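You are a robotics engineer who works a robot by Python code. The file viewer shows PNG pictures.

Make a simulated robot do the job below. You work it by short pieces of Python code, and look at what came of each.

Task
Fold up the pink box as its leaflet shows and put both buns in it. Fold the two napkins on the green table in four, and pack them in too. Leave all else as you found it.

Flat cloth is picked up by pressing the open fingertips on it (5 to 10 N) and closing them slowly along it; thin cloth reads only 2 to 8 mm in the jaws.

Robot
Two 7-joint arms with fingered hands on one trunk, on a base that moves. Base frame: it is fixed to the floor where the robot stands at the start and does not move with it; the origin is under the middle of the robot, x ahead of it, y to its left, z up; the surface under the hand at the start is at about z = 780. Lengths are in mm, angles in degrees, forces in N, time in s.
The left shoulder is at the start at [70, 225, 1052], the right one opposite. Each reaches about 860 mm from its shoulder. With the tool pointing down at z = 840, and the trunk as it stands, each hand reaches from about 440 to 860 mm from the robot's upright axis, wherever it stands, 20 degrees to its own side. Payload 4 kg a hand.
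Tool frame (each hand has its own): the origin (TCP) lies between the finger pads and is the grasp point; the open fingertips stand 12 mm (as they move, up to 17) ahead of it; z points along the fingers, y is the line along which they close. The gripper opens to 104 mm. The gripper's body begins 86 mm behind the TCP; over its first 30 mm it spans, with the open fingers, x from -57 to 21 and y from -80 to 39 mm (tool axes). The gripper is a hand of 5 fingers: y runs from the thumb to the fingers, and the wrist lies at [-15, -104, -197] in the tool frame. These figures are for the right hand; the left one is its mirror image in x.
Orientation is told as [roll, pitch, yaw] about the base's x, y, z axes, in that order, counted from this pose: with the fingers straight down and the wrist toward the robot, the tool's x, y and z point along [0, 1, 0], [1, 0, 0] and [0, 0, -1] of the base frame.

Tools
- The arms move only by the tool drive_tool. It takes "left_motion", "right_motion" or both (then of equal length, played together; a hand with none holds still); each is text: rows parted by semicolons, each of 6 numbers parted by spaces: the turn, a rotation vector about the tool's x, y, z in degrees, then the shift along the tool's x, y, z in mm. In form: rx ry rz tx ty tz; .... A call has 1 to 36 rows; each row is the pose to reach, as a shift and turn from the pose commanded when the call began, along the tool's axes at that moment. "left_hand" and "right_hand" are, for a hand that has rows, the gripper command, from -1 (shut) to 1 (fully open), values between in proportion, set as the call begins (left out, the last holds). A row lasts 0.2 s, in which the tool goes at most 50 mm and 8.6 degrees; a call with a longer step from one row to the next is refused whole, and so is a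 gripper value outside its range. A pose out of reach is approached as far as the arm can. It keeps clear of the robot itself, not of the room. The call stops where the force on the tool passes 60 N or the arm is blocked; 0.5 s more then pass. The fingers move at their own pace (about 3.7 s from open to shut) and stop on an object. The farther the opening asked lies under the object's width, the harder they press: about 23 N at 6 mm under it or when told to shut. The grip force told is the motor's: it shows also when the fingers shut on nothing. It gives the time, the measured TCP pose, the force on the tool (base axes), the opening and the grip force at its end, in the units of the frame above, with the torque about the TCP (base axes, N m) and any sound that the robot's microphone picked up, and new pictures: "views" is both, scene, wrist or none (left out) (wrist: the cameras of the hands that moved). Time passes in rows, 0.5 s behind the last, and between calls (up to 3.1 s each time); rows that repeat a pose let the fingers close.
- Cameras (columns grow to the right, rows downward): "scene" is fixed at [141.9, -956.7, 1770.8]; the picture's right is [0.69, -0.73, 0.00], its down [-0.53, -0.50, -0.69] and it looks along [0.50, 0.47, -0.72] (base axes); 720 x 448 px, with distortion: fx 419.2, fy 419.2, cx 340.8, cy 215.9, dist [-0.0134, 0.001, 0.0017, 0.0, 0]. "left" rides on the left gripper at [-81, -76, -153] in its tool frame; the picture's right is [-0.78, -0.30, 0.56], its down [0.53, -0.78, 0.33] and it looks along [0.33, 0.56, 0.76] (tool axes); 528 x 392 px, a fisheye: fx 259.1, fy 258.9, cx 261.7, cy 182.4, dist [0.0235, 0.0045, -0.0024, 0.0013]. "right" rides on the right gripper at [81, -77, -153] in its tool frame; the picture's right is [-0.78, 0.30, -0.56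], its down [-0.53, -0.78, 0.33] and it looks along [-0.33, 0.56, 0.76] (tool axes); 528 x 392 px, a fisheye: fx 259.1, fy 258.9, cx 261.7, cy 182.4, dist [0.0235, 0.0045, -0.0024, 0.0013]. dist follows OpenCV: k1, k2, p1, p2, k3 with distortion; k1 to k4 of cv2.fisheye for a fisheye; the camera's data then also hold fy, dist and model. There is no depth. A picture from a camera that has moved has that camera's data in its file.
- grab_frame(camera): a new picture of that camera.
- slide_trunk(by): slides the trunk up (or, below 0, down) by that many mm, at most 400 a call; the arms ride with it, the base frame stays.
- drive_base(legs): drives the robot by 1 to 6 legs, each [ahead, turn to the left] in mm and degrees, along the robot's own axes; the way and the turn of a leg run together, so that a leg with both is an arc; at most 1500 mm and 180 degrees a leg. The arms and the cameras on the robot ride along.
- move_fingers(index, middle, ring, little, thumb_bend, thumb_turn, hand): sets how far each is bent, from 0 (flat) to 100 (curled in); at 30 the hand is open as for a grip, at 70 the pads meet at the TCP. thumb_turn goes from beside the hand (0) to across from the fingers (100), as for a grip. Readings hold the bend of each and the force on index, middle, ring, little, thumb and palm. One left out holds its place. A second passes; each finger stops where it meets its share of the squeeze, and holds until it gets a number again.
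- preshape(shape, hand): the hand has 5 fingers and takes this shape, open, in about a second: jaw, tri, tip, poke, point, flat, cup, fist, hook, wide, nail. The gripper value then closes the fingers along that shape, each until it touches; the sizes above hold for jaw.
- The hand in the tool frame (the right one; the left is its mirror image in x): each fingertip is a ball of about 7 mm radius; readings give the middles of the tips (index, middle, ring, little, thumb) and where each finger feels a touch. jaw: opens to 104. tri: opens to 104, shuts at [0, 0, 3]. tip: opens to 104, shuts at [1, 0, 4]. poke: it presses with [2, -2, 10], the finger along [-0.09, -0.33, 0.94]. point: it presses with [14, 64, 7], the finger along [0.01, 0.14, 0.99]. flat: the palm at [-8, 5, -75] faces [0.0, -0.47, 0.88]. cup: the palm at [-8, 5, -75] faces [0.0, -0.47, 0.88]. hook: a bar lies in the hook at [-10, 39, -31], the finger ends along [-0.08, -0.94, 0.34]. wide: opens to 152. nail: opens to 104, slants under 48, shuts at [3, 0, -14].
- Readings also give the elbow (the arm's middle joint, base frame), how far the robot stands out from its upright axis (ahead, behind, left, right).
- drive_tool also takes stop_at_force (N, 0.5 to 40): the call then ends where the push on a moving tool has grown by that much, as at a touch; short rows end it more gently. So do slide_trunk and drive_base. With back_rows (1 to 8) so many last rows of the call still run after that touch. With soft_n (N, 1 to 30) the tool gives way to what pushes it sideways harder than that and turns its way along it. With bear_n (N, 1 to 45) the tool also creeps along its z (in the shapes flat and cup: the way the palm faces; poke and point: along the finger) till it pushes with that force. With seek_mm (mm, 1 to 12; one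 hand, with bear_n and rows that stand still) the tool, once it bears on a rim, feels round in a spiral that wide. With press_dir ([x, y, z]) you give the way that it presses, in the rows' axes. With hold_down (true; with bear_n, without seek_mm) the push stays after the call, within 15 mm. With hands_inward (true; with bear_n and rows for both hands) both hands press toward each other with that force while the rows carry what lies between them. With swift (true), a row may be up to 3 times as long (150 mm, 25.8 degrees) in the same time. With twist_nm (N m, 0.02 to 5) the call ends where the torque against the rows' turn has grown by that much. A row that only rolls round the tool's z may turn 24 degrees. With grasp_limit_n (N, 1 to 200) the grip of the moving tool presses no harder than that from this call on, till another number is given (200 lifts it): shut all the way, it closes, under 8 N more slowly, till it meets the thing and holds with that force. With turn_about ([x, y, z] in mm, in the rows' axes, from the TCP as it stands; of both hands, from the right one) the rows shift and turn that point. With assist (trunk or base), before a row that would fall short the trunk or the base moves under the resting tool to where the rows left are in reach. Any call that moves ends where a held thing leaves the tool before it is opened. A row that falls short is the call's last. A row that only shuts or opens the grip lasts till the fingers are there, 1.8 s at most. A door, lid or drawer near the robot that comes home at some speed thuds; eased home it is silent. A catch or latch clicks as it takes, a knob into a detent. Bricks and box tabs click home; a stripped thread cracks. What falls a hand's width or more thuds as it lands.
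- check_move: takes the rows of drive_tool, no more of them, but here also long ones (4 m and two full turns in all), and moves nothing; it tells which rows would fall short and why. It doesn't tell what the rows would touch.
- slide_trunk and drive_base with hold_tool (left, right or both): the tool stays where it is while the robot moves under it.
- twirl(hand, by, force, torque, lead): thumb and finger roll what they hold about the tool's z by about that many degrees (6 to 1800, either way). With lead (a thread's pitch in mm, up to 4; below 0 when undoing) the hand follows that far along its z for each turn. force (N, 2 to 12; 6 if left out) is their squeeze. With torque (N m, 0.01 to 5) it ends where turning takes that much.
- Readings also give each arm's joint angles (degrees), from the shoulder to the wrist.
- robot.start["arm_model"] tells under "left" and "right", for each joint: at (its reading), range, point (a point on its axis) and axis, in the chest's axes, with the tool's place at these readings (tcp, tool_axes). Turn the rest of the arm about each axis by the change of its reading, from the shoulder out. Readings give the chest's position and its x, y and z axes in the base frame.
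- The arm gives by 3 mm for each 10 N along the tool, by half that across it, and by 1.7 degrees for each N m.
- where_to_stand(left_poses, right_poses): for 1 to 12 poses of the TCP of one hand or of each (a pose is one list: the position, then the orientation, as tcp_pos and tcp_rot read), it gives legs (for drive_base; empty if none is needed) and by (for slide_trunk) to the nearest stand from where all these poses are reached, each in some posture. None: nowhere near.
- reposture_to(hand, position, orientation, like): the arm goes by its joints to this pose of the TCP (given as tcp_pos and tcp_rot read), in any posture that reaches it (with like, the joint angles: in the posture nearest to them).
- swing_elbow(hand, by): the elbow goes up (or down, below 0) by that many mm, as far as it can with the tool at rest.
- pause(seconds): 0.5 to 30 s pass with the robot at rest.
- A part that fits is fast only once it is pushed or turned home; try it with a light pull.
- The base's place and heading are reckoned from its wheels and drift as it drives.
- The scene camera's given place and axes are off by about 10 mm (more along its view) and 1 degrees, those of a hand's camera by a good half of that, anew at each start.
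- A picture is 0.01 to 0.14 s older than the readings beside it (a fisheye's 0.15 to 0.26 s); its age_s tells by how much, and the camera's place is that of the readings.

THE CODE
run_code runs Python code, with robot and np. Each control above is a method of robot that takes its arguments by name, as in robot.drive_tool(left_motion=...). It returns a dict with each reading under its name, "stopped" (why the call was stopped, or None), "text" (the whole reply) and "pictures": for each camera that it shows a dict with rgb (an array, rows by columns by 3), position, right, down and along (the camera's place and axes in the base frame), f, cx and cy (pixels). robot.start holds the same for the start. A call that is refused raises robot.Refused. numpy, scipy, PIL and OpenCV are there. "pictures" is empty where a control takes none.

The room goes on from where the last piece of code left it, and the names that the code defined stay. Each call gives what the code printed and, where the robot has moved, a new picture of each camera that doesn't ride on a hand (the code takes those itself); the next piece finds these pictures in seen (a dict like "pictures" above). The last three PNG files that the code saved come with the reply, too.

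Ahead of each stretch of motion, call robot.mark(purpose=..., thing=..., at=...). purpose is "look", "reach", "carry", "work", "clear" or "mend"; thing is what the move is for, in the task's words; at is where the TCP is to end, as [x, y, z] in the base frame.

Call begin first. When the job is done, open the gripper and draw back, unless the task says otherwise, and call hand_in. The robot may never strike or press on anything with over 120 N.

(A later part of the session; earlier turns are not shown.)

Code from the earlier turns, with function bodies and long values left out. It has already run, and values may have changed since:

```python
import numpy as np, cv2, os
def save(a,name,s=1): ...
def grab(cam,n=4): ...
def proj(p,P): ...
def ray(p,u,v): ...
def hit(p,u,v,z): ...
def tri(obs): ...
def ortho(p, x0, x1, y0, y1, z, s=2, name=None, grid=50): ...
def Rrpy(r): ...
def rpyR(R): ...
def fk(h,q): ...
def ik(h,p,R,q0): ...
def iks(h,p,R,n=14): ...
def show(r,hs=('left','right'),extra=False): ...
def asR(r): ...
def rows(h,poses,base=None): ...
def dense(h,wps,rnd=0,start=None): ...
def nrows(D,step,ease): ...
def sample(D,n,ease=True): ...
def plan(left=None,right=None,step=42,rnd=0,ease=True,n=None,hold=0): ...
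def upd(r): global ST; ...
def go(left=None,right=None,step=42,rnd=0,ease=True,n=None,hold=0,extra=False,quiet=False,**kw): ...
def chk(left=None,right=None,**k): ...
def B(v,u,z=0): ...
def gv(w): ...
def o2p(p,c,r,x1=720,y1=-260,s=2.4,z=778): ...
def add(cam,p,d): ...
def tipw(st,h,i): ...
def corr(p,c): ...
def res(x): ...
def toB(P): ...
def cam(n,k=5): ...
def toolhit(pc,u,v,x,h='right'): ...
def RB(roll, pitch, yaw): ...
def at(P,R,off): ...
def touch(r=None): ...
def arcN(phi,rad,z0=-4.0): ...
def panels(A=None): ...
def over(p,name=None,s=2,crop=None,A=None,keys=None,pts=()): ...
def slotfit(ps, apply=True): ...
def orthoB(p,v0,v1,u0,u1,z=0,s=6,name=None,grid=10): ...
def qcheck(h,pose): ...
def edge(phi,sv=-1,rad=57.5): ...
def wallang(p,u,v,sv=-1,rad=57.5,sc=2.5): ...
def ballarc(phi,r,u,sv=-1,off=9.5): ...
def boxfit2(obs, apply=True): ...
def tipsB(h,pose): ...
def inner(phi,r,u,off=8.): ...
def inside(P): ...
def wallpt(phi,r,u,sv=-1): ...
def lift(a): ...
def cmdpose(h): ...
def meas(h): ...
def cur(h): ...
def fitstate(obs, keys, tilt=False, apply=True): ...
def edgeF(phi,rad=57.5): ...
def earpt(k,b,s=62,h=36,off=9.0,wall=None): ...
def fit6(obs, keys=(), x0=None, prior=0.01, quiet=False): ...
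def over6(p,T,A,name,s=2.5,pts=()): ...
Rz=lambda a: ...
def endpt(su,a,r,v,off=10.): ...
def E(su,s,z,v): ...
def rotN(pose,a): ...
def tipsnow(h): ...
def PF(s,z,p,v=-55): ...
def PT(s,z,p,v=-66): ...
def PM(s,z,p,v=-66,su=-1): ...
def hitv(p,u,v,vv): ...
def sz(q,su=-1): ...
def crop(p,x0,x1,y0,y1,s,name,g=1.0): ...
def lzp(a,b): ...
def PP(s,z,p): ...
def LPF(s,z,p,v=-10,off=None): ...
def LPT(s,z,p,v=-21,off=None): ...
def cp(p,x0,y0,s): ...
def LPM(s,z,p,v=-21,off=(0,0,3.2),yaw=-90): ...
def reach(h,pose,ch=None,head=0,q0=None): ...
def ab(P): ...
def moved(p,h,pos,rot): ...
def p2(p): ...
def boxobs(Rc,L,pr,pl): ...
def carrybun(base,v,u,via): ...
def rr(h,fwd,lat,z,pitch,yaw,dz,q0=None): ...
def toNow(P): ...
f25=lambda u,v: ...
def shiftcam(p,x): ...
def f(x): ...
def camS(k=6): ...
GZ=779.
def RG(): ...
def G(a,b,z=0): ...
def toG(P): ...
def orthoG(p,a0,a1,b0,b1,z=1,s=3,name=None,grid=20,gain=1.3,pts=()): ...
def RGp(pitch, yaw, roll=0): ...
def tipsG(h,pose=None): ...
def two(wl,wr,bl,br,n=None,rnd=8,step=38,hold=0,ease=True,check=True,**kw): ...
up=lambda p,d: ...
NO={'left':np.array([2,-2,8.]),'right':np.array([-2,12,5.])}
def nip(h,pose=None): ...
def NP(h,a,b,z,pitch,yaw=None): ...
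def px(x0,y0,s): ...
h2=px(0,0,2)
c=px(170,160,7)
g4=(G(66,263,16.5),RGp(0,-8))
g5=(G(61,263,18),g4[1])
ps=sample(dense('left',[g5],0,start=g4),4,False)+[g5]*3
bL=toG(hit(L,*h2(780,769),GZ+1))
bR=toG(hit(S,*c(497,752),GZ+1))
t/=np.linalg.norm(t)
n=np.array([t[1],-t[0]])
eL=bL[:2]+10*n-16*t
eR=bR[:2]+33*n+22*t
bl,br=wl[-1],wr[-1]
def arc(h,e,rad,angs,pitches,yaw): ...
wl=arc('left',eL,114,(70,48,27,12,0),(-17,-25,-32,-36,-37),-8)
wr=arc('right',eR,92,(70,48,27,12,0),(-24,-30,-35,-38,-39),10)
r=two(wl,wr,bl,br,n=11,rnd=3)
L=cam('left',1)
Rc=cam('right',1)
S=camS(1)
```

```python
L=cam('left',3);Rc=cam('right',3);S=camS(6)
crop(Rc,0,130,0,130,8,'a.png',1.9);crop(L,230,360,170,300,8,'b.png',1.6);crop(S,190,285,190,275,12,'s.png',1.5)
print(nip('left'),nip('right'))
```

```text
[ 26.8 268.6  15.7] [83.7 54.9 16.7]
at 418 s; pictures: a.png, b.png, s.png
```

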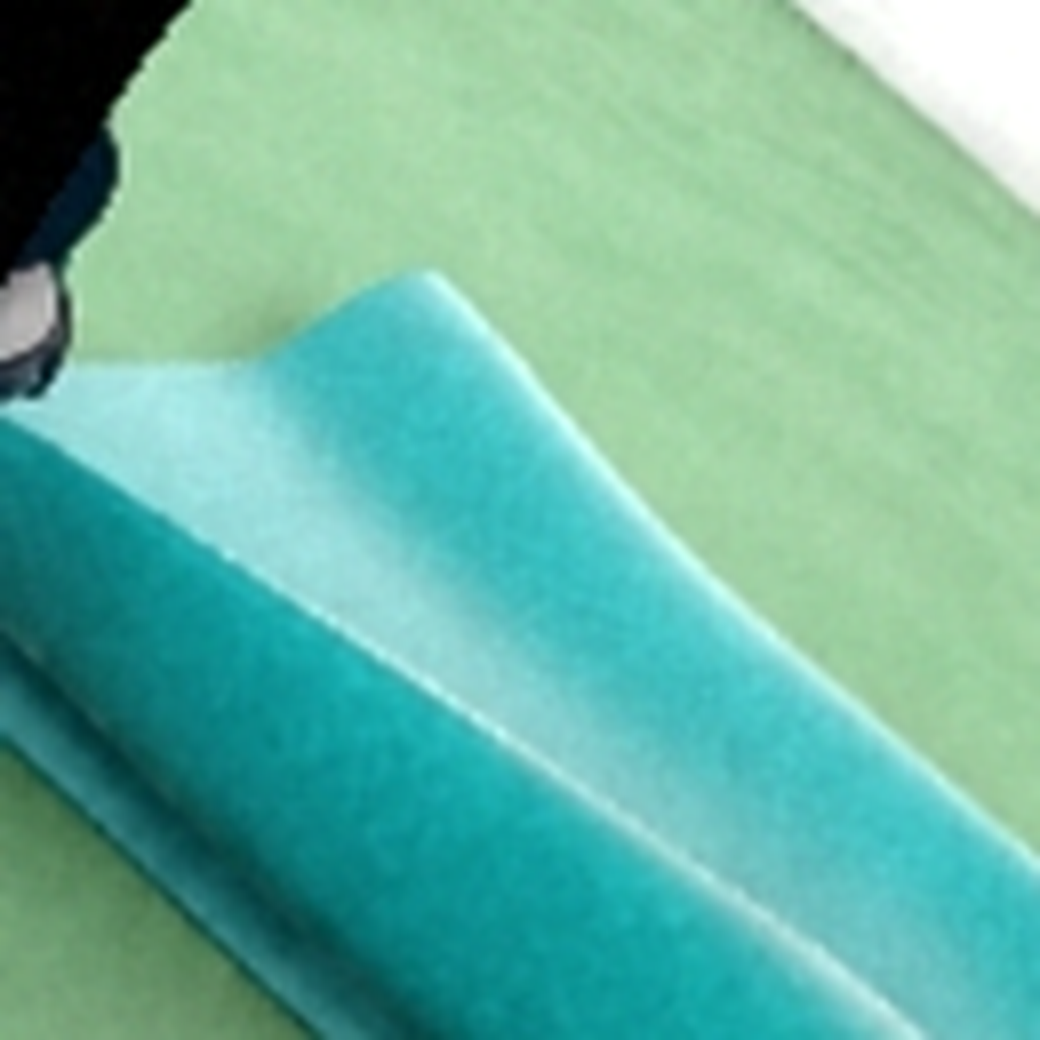

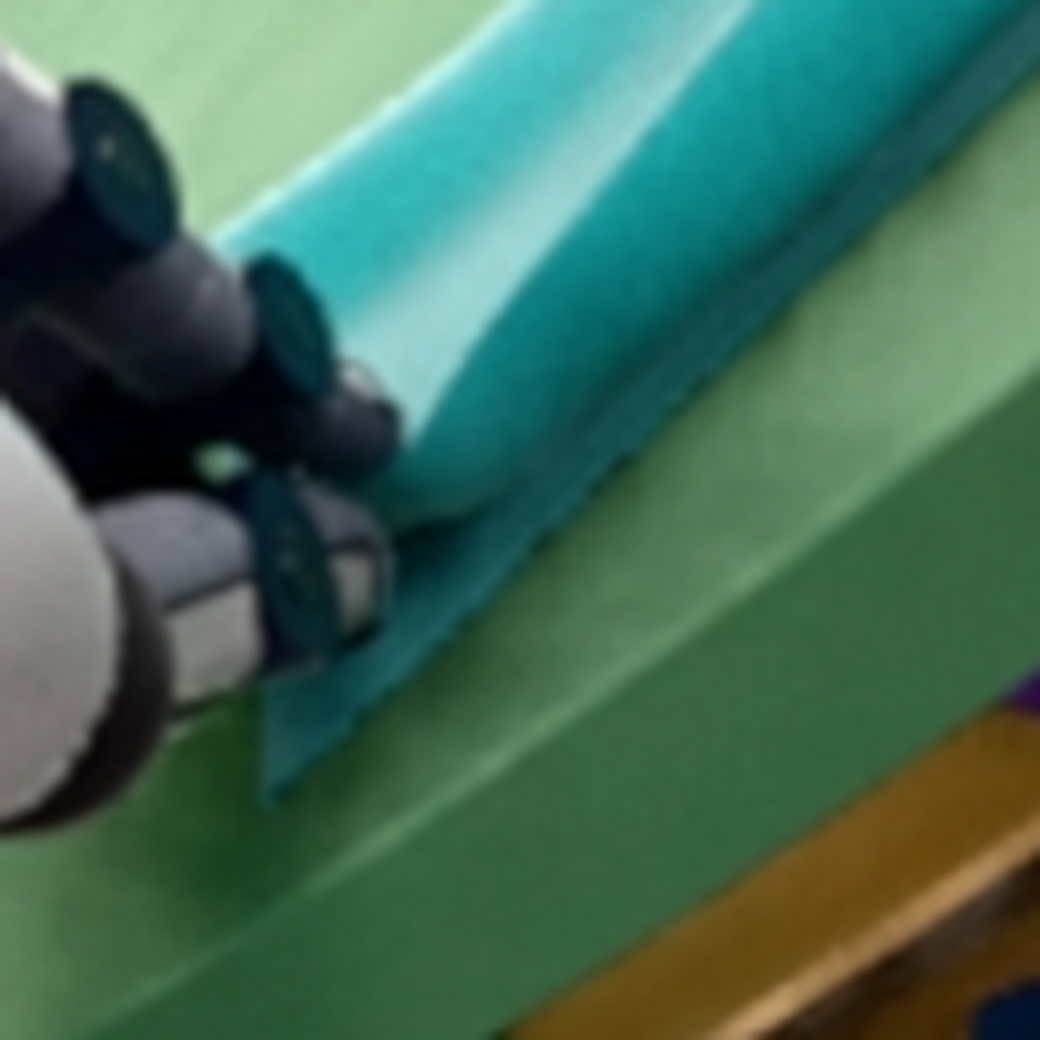

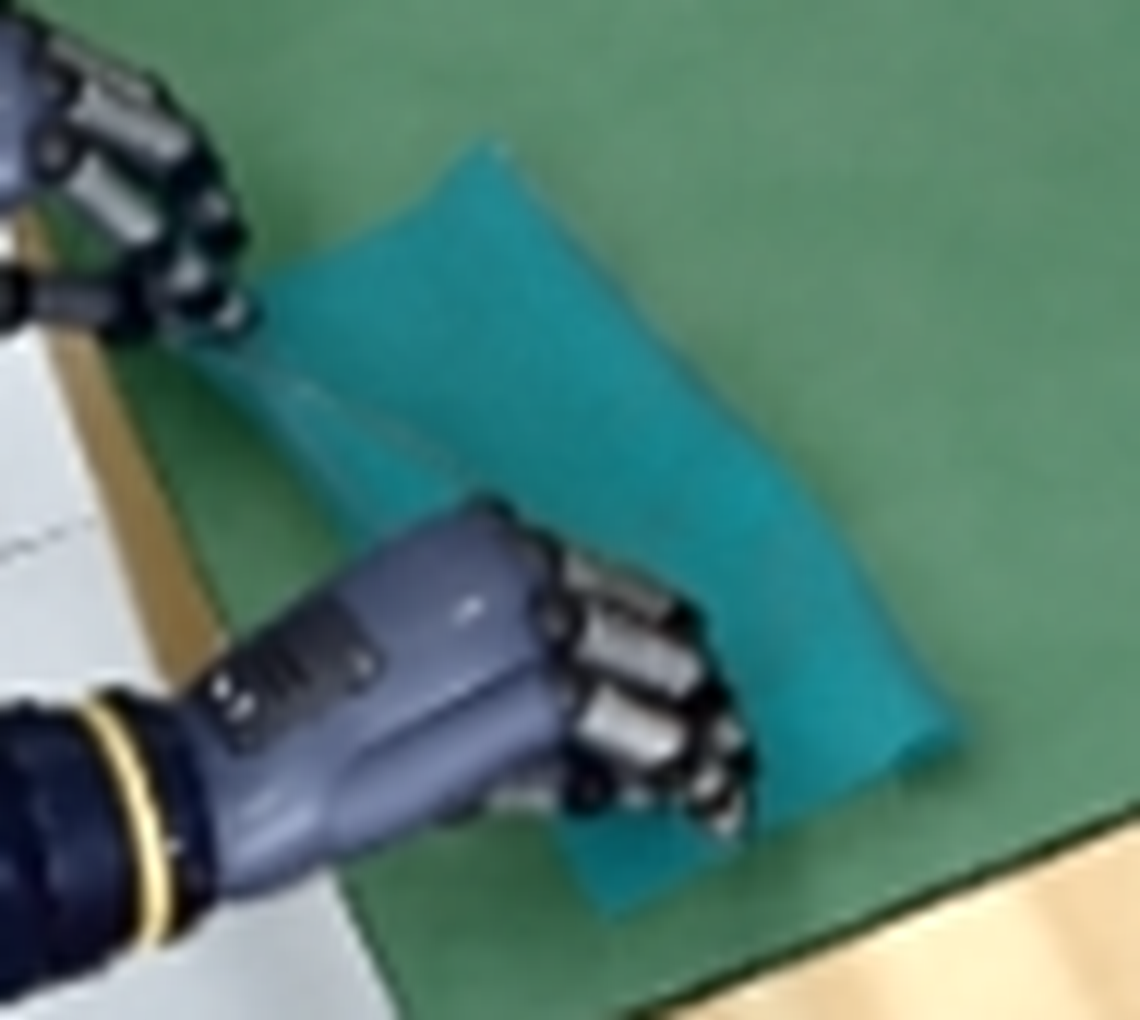

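```python
a=px(0,0,8);b=px(230,170,8);c=px(190,190,12)
for nm,o in dict(foldLtop=[(Rc,*a(420,270)),(S,*c(488,138))],valley=[(Rc,*a(265,360)),(S,*c(420,205))],botR=[(Rc,1061/4,40+1040/4),(S,*c(610,922))]).items():
    X,e=tri(o); print(nm,toG(X).round(1),np.round(e,1))
print('botL',toG(hit(L,*b(268,812),GZ+1)))
for z in (5,10,15,20,25): print(z,toG(hit(S,*c(962,735),GZ+z)).round(),toG(hit(S,*c(790,480),GZ+z)).round(),toG(hit(S,*c(470,480),GZ+z)).round(),toG(hit(Rc,*a(880,1010),GZ+z)).round())
```

```text
foldLtop [116.9 301.3  14. ] [1.2 1.2]
valley [ 93.2 293.7   4.4] [1.9 1.9]
botR [52.7 28.   1.9] [2.2 2.2]
botL [ 12.511017   285.24677953   1.        ]
5 [153.  42.   5.] [146. 146.   5.] [ 71. 187.   5.] [ 89. 184.   5.]
10 [152.  38.  10.] [145. 141.  10.] [ 71. 182.  10.] [ 79. 180.  10.]
15 [150.  33.  15.] [144. 137.  15.] [ 70. 177.  15.] [ 69. 176.  15.]
20 [149.  29.  20.] [143. 132.  20.] [ 69. 172.  20.] [ 59. 172.  20.]
25 [148.  25.  25.] [142. 127.  25.] [ 69. 167.  25.] [ 49. 168.  25.]
at 418 s; pictures: none, as the robot has not moved
```

```python
bL=np.array([12.5,285.2]);bR=np.array([52.7,28.0]); t=(bL-bR)/np.linalg.norm(bL-bR); n=np.array([t[1],-t[0]])
bl,br=wl[-1],wr[-1]
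oL=nip('left',bl)[:2]; oL=oL-n*((oL-bL)@n); oR=nip('right',br)[:2]; oR=oR-n*((oR-bR)@n)
def NN(h,d,z,p): return NP(h,*((oL if h=='left' else oR)+n*d),z,p,-8 if h=='left' else 10)
upL=[NN('left',*x) for x in ((50,52,-33),(100,82,-27),(136,90,-22))]; upR=[NN('right',*x) for x in ((65,42,-35),(108,61,-28),(136,66,-22))]
dnL=[NN('left',*x) for x in ((102,79,-24),(70,60,-26),(50,34,-27),(43,16,-27))]; dnR=[NN('right',*x) for x in ((110,57,-24),(87,44,-26),(73,28,-27),(67,16,-27))]
pl=sample(dense('left',upL,4,start=bl),8)+sample(dense('left',dnL,3,start=upL[-1]),9); pr=sample(dense('right',upR,4,start=br),8)+sample(dense('right',dnR,3,start=upR[-1]),9)
print([round(float(np.linalg.norm(nip('left',x)-nip('right',y)))) for x,y in zip(pl,pr)])
m=dict(left_motion=rows('left',pl,base=bl),right_motion=rows('right',pr,base=br)); tt=robot.check_move(**m)['text']; assert tt.startswith('every'),tt
robot.mark(purpose='mend',thing='teal napkin: first fold',at=[float(x) for x in dnR[-1][0]])
r=upd(robot.drive_tool(**m)); show(r,extra=True)
L=cam('left',1);Rc=cam('right',1);S=camS(3)
crop(Rc,0,270,40,320,4,'a.png',1.7);crop(L,260,528,40,310,4,'b.png',1.5);orthoG(S,-10,220,0,330,z=7,s=3,name='o.png');
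```

```text
[222, 222, 221, 221, 222, 222, 222, 222, 222, 222, 222, 222, 222, 222, 222, 222, 222]
t 422.1 stopped: None
  left [567.6, 1.8, 800.1] [4.1, -26.7, -26.4] F [1.0, -4.5, 2.3] w 0.0 gf 23.0 ff [0.1, 0.0, 0.1, 0.0, 0.0, 0.0]
    tips [[-6.0, 4.5, 4.5], [12.6, 0.6, 3.6], [27.4, -0.8, 0.6], [42.8, 1.2, -11.9], [1.1, -6.6, 2.7]] bend [69.0, 71.0, 72.0, 72.0, 70.0, 100.0] q [21.8, 38.9, -66.0, 122.5, -25.2, -70.2, 71.1] elb [385.0, 394.0, 925.0]
  right [560.3, -217.4, 803.2] [-5.2, -26.3, -6.4] F [0.9, 1.7, 0.9] w 0.0 gf 23.2 ff [0.1, 0.0, 0.0, 0.1, 0.0, 0.0]
    tips [[6.1, 1.5, 4.1], [-6.9, 0.2, 5.0], [-26.3, 0.2, 0.1], [-43.4, 1.9, -12.2], [1.5, -11.4, 3.6]] bend [70.0, 71.0, 72.0, 72.0, 67.0, 100.0] q [26.6, 36.7, -60.6, 113.6, -15.8, -60.4, 63.5] elb [145.0, -397.0, 930.0]
  > left joints allow a turn about the tool's z of: [100.0, -100.0]
  > right joints allow a turn about the tool's z of: [100.0, -80.0]
at 422 s; pictures: scene, a.png, b.png, o.png
```

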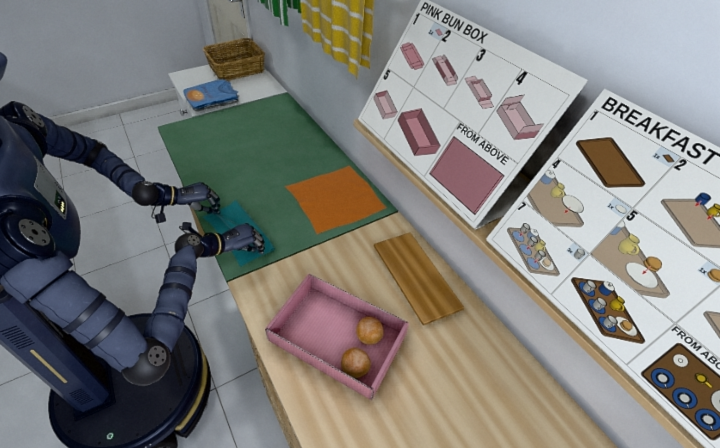

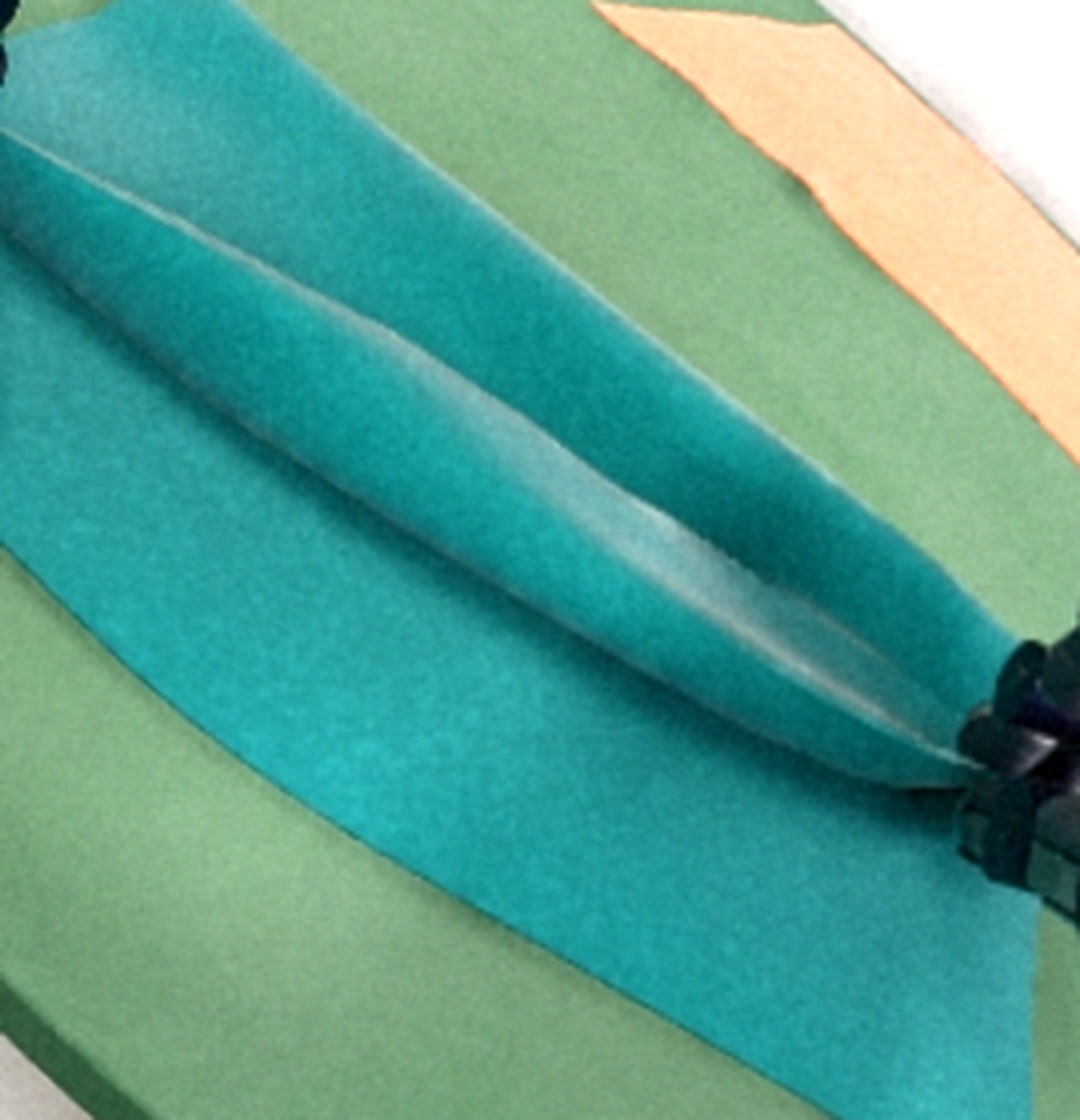

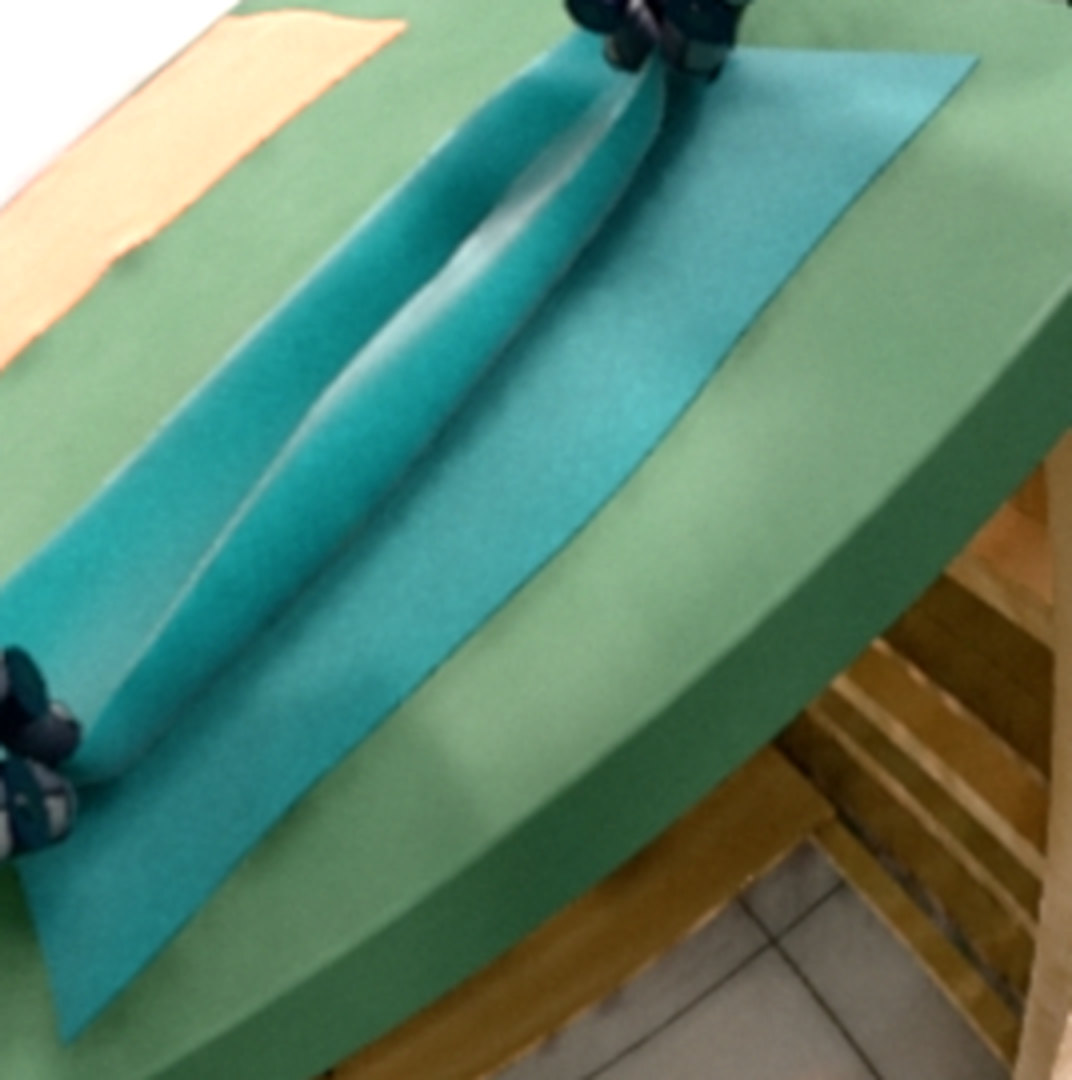

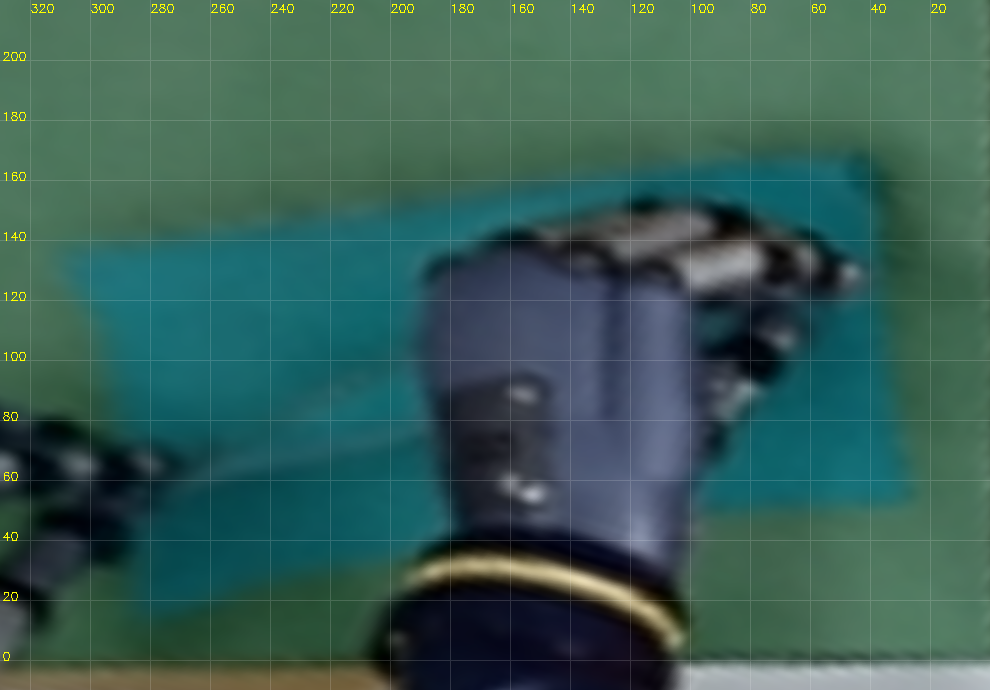

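```python
bl,br=dnL[-1],dnR[-1]
wl=[NN('left',41,21,-24),NN('left',40,44,-10)];wr=[NN('right',65,21,-24),NN('right',64,44,-10)]
pl=[NN('left',43,17,-27),NN('left',42,19,-26)]+sample(dense('left',wl,2,start=NN('left',42,19,-26)),6)
pr=[NN('right',67,17,-27),NN('right',66,19,-26)]+sample(dense('right',wr,2,start=NN('right',66,19,-26)),6)
robot.mark(purpose='clear',thing='teal napkin',at=[float(x) for x in wr[-1][0]])
r=upd(robot.drive_tool(left_motion=rows('left',pl,base=bl),right_motion=rows('right',pr,base=br),left_hand=gv(26),right_hand=gv(26))); show(r,extra=True)
L=cam('left',3);Rc=cam('right',3);S=camS(3)
crop(Rc,0,290,20,340,3.5,'a.png',1.7);crop(L,240,528,20,340,3.5,'b.png',1.5);orthoG(S,-10,220,0,330,z=7,s=3,name='o.png');
```

```text
t 424.2 stopped: None
  left [566.2, 1.3, 827.7] [1.2, -10.0, -25.6] F [0.8, -0.8, 0.4] w 25.8 gf 0.1 ff [0.1, 0.0, 0.0, 0.0, 0.0, 0.0]
    tips [[-6.3, 20.1, 4.1], [11.7, 20.2, 4.1], [27.4, 21.1, 0.3], [42.7, 22.8, -11.9], [-0.1, -20.5, 3.1]] bend [60.0, 60.0, 60.0, 60.0, 60.0, 100.0] q [30.8, 37.2, -59.3, 125.2, 5.1, -81.4, 60.0] elb [422.0, 374.0, 942.0]
  right [559.5, -218.5, 830.1] [-1.9, -10.0, -7.5] F [-1.4, -0.5, -1.6] w 25.8 gf 0.0 ff [0.0, 0.0, 0.0, 0.1, 0.0, 0.1]
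    tips [[6.1, 21.0, 3.4], [-10.7, 20.2, 3.4], [-27.2, 20.6, -0.2], [-41.8, 23.2, -12.7], [0.5, -20.4, 3.0]] bend [60.0, 60.0, 60.0, 60.0, 60.0, 100.0] q [37.0, 35.6, -57.4, 114.0, 13.1, -72.8, 52.2] elb [188.0, -407.0, 956.0]
  > left joints allow a turn about the tool's z of: [250.0, -70.0]
  > right joints allow a turn about the tool's z of: [80.0, -220.0]
at 424 s; pictures: scene, a.png, b.png, o.png
```

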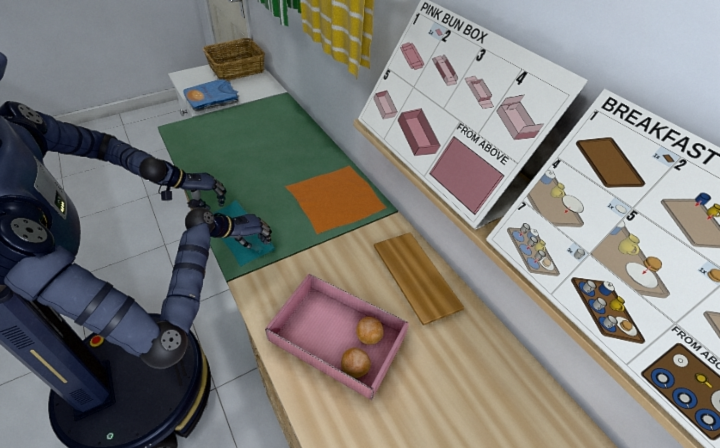

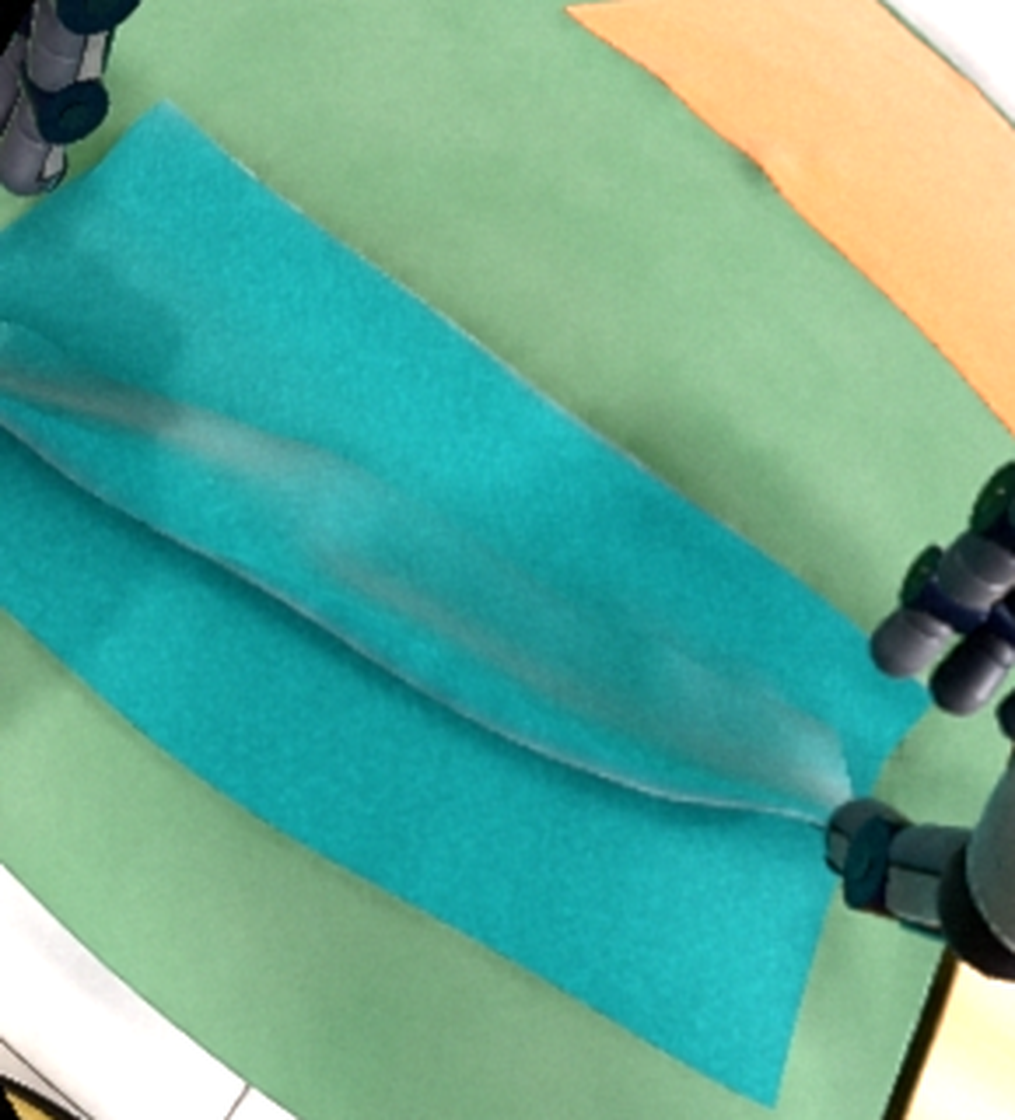

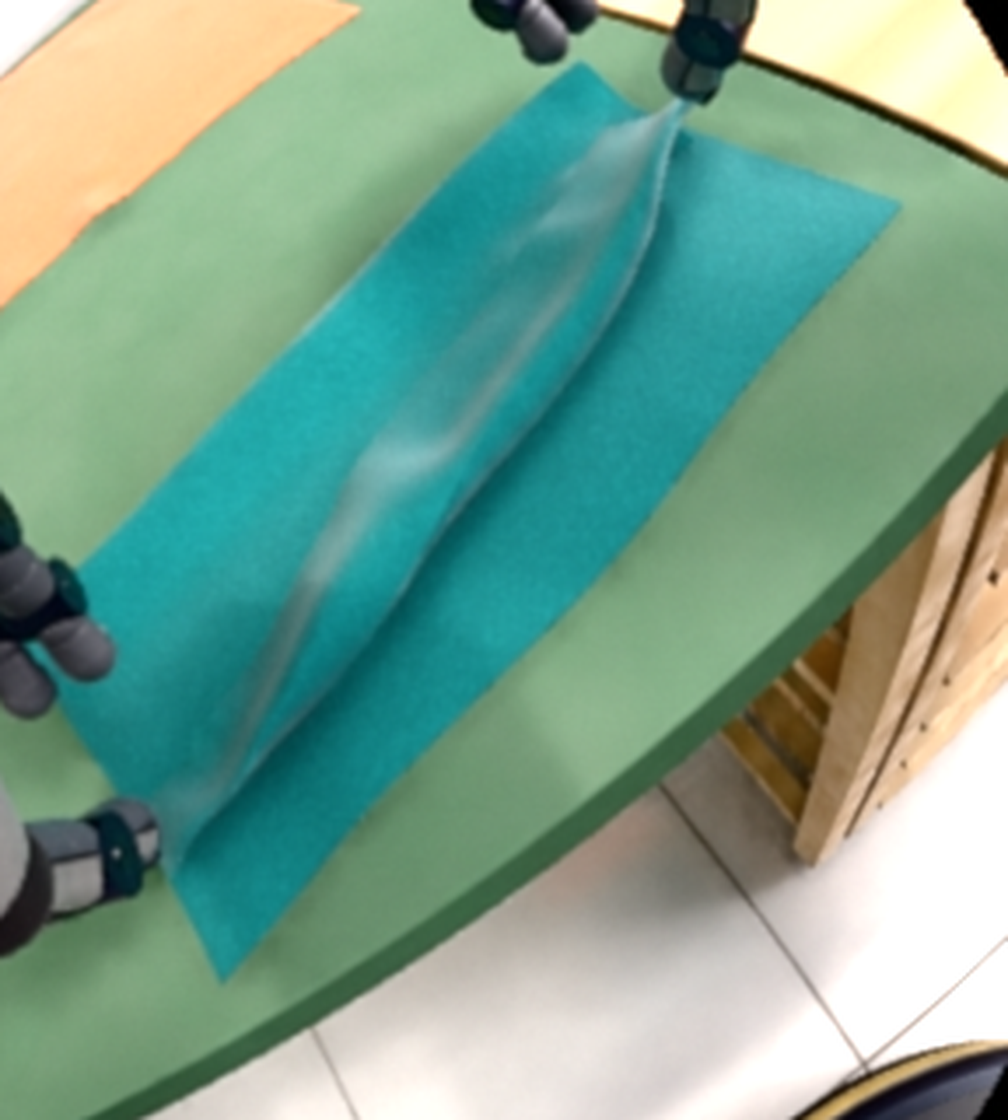

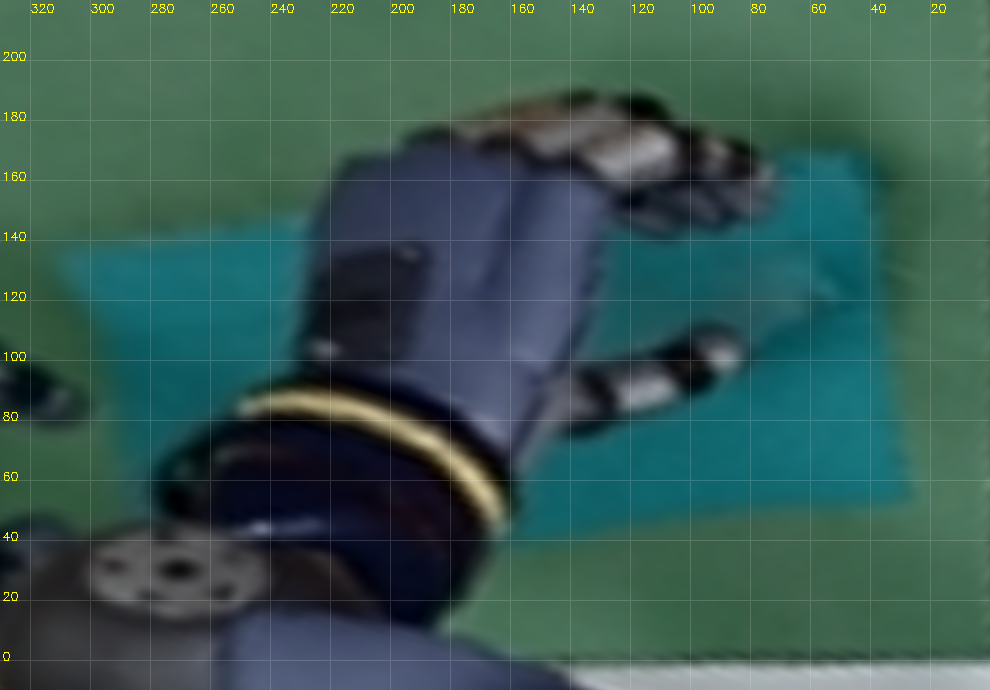

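```python
L=cam('left',12);Rc=cam('right',12)
def enh(im):
    g=cv2.cvtColor(im,cv2.COLOR_RGB2LAB).astype(np.float32); b=cv2.GaussianBlur(g,(0,0),18); g=np.clip(b+2.2*(cv2.GaussianBlur(g,(0,0),1.2)-b),0,255); return cv2.cvtColor(g.astype(np.uint8),cv2.COLOR_LAB2RGB)
save(enh(orthoG(Rc,-10,190,10,330,z=7,s=4,gain=1.6)),'a.png');save(enh(orthoG(L,-10,190,10,330,z=7,s=4,gain=1.4)),'b.png')
crop(L,255,345,215,310,11,'c.png',1.7)
```

```text
at 424 s; pictures: a.png, b.png, c.png
```

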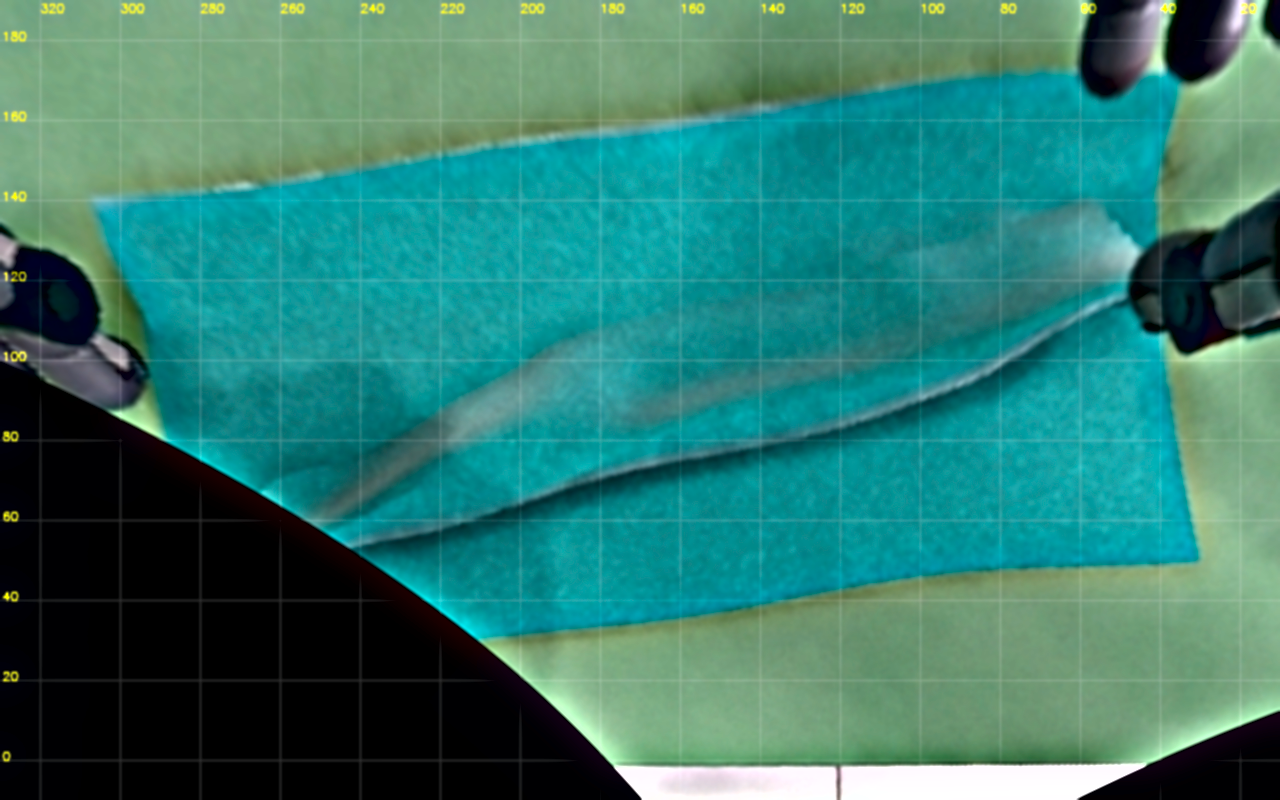

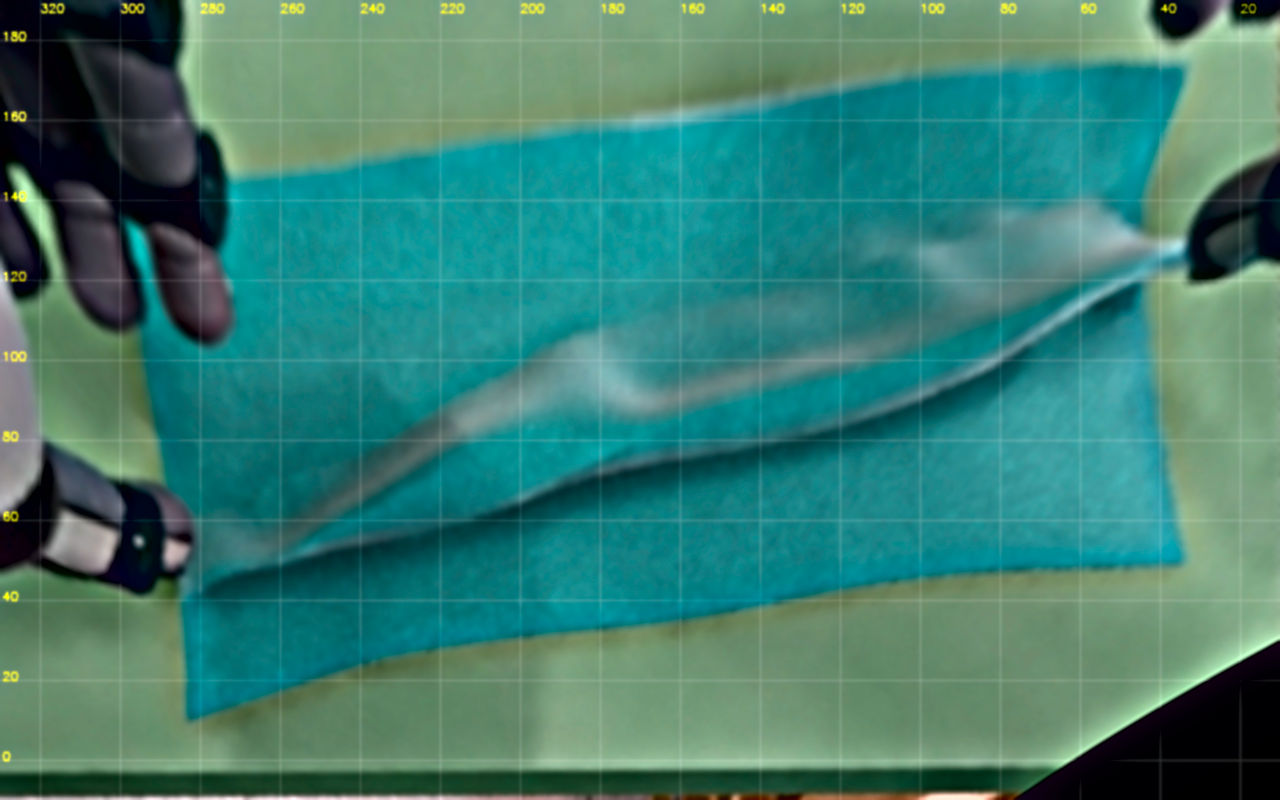

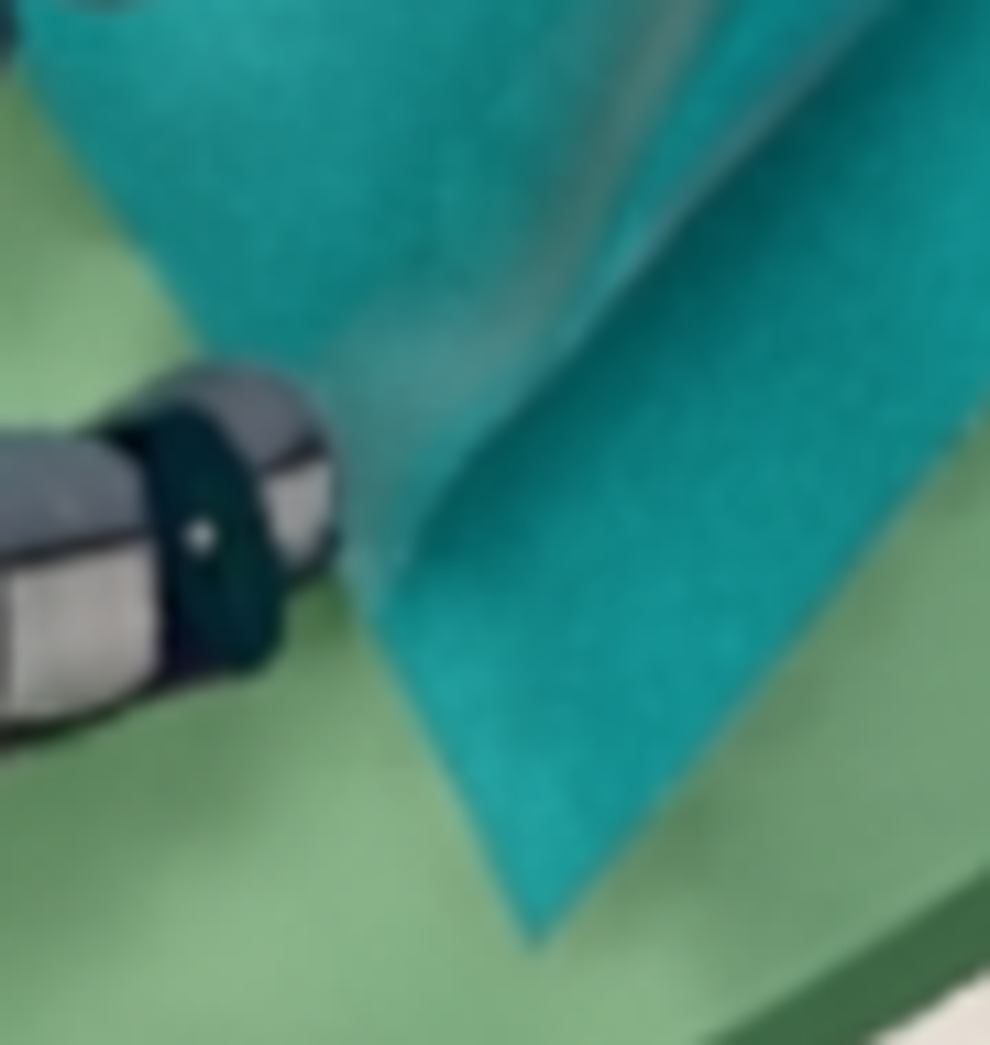

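```python
import inspect
S=camS(); L=cam('left'); Rr=cam('right')
orthoG(S,-30,340,-20,340,z=3,s=2.5,name='s.png')
save(np.hstack([L['rgb'],Rr['rgb']]),'lr.png',1.5)
save(S['rgb'],'sc.png',2)
print(tipsG('left'),tipsG('right'))
```

```text
[[ 77.1 262.2  48. ]
 [ 79.6 280.   48.4]
 [ 81.9 295.5  52.6]
 [ 83.5 310.4  65.3]
 [ 38.1 273.9  42.1]] [[137.6  69.3  51.2]
 [139.7  52.6  51.6]
 [142.2  36.4  55.8]
 [145.   22.5  69. ]
 [ 98.3  56.6  44.6]]
at 424 s; pictures: s.png, lr.png, sc.png
```

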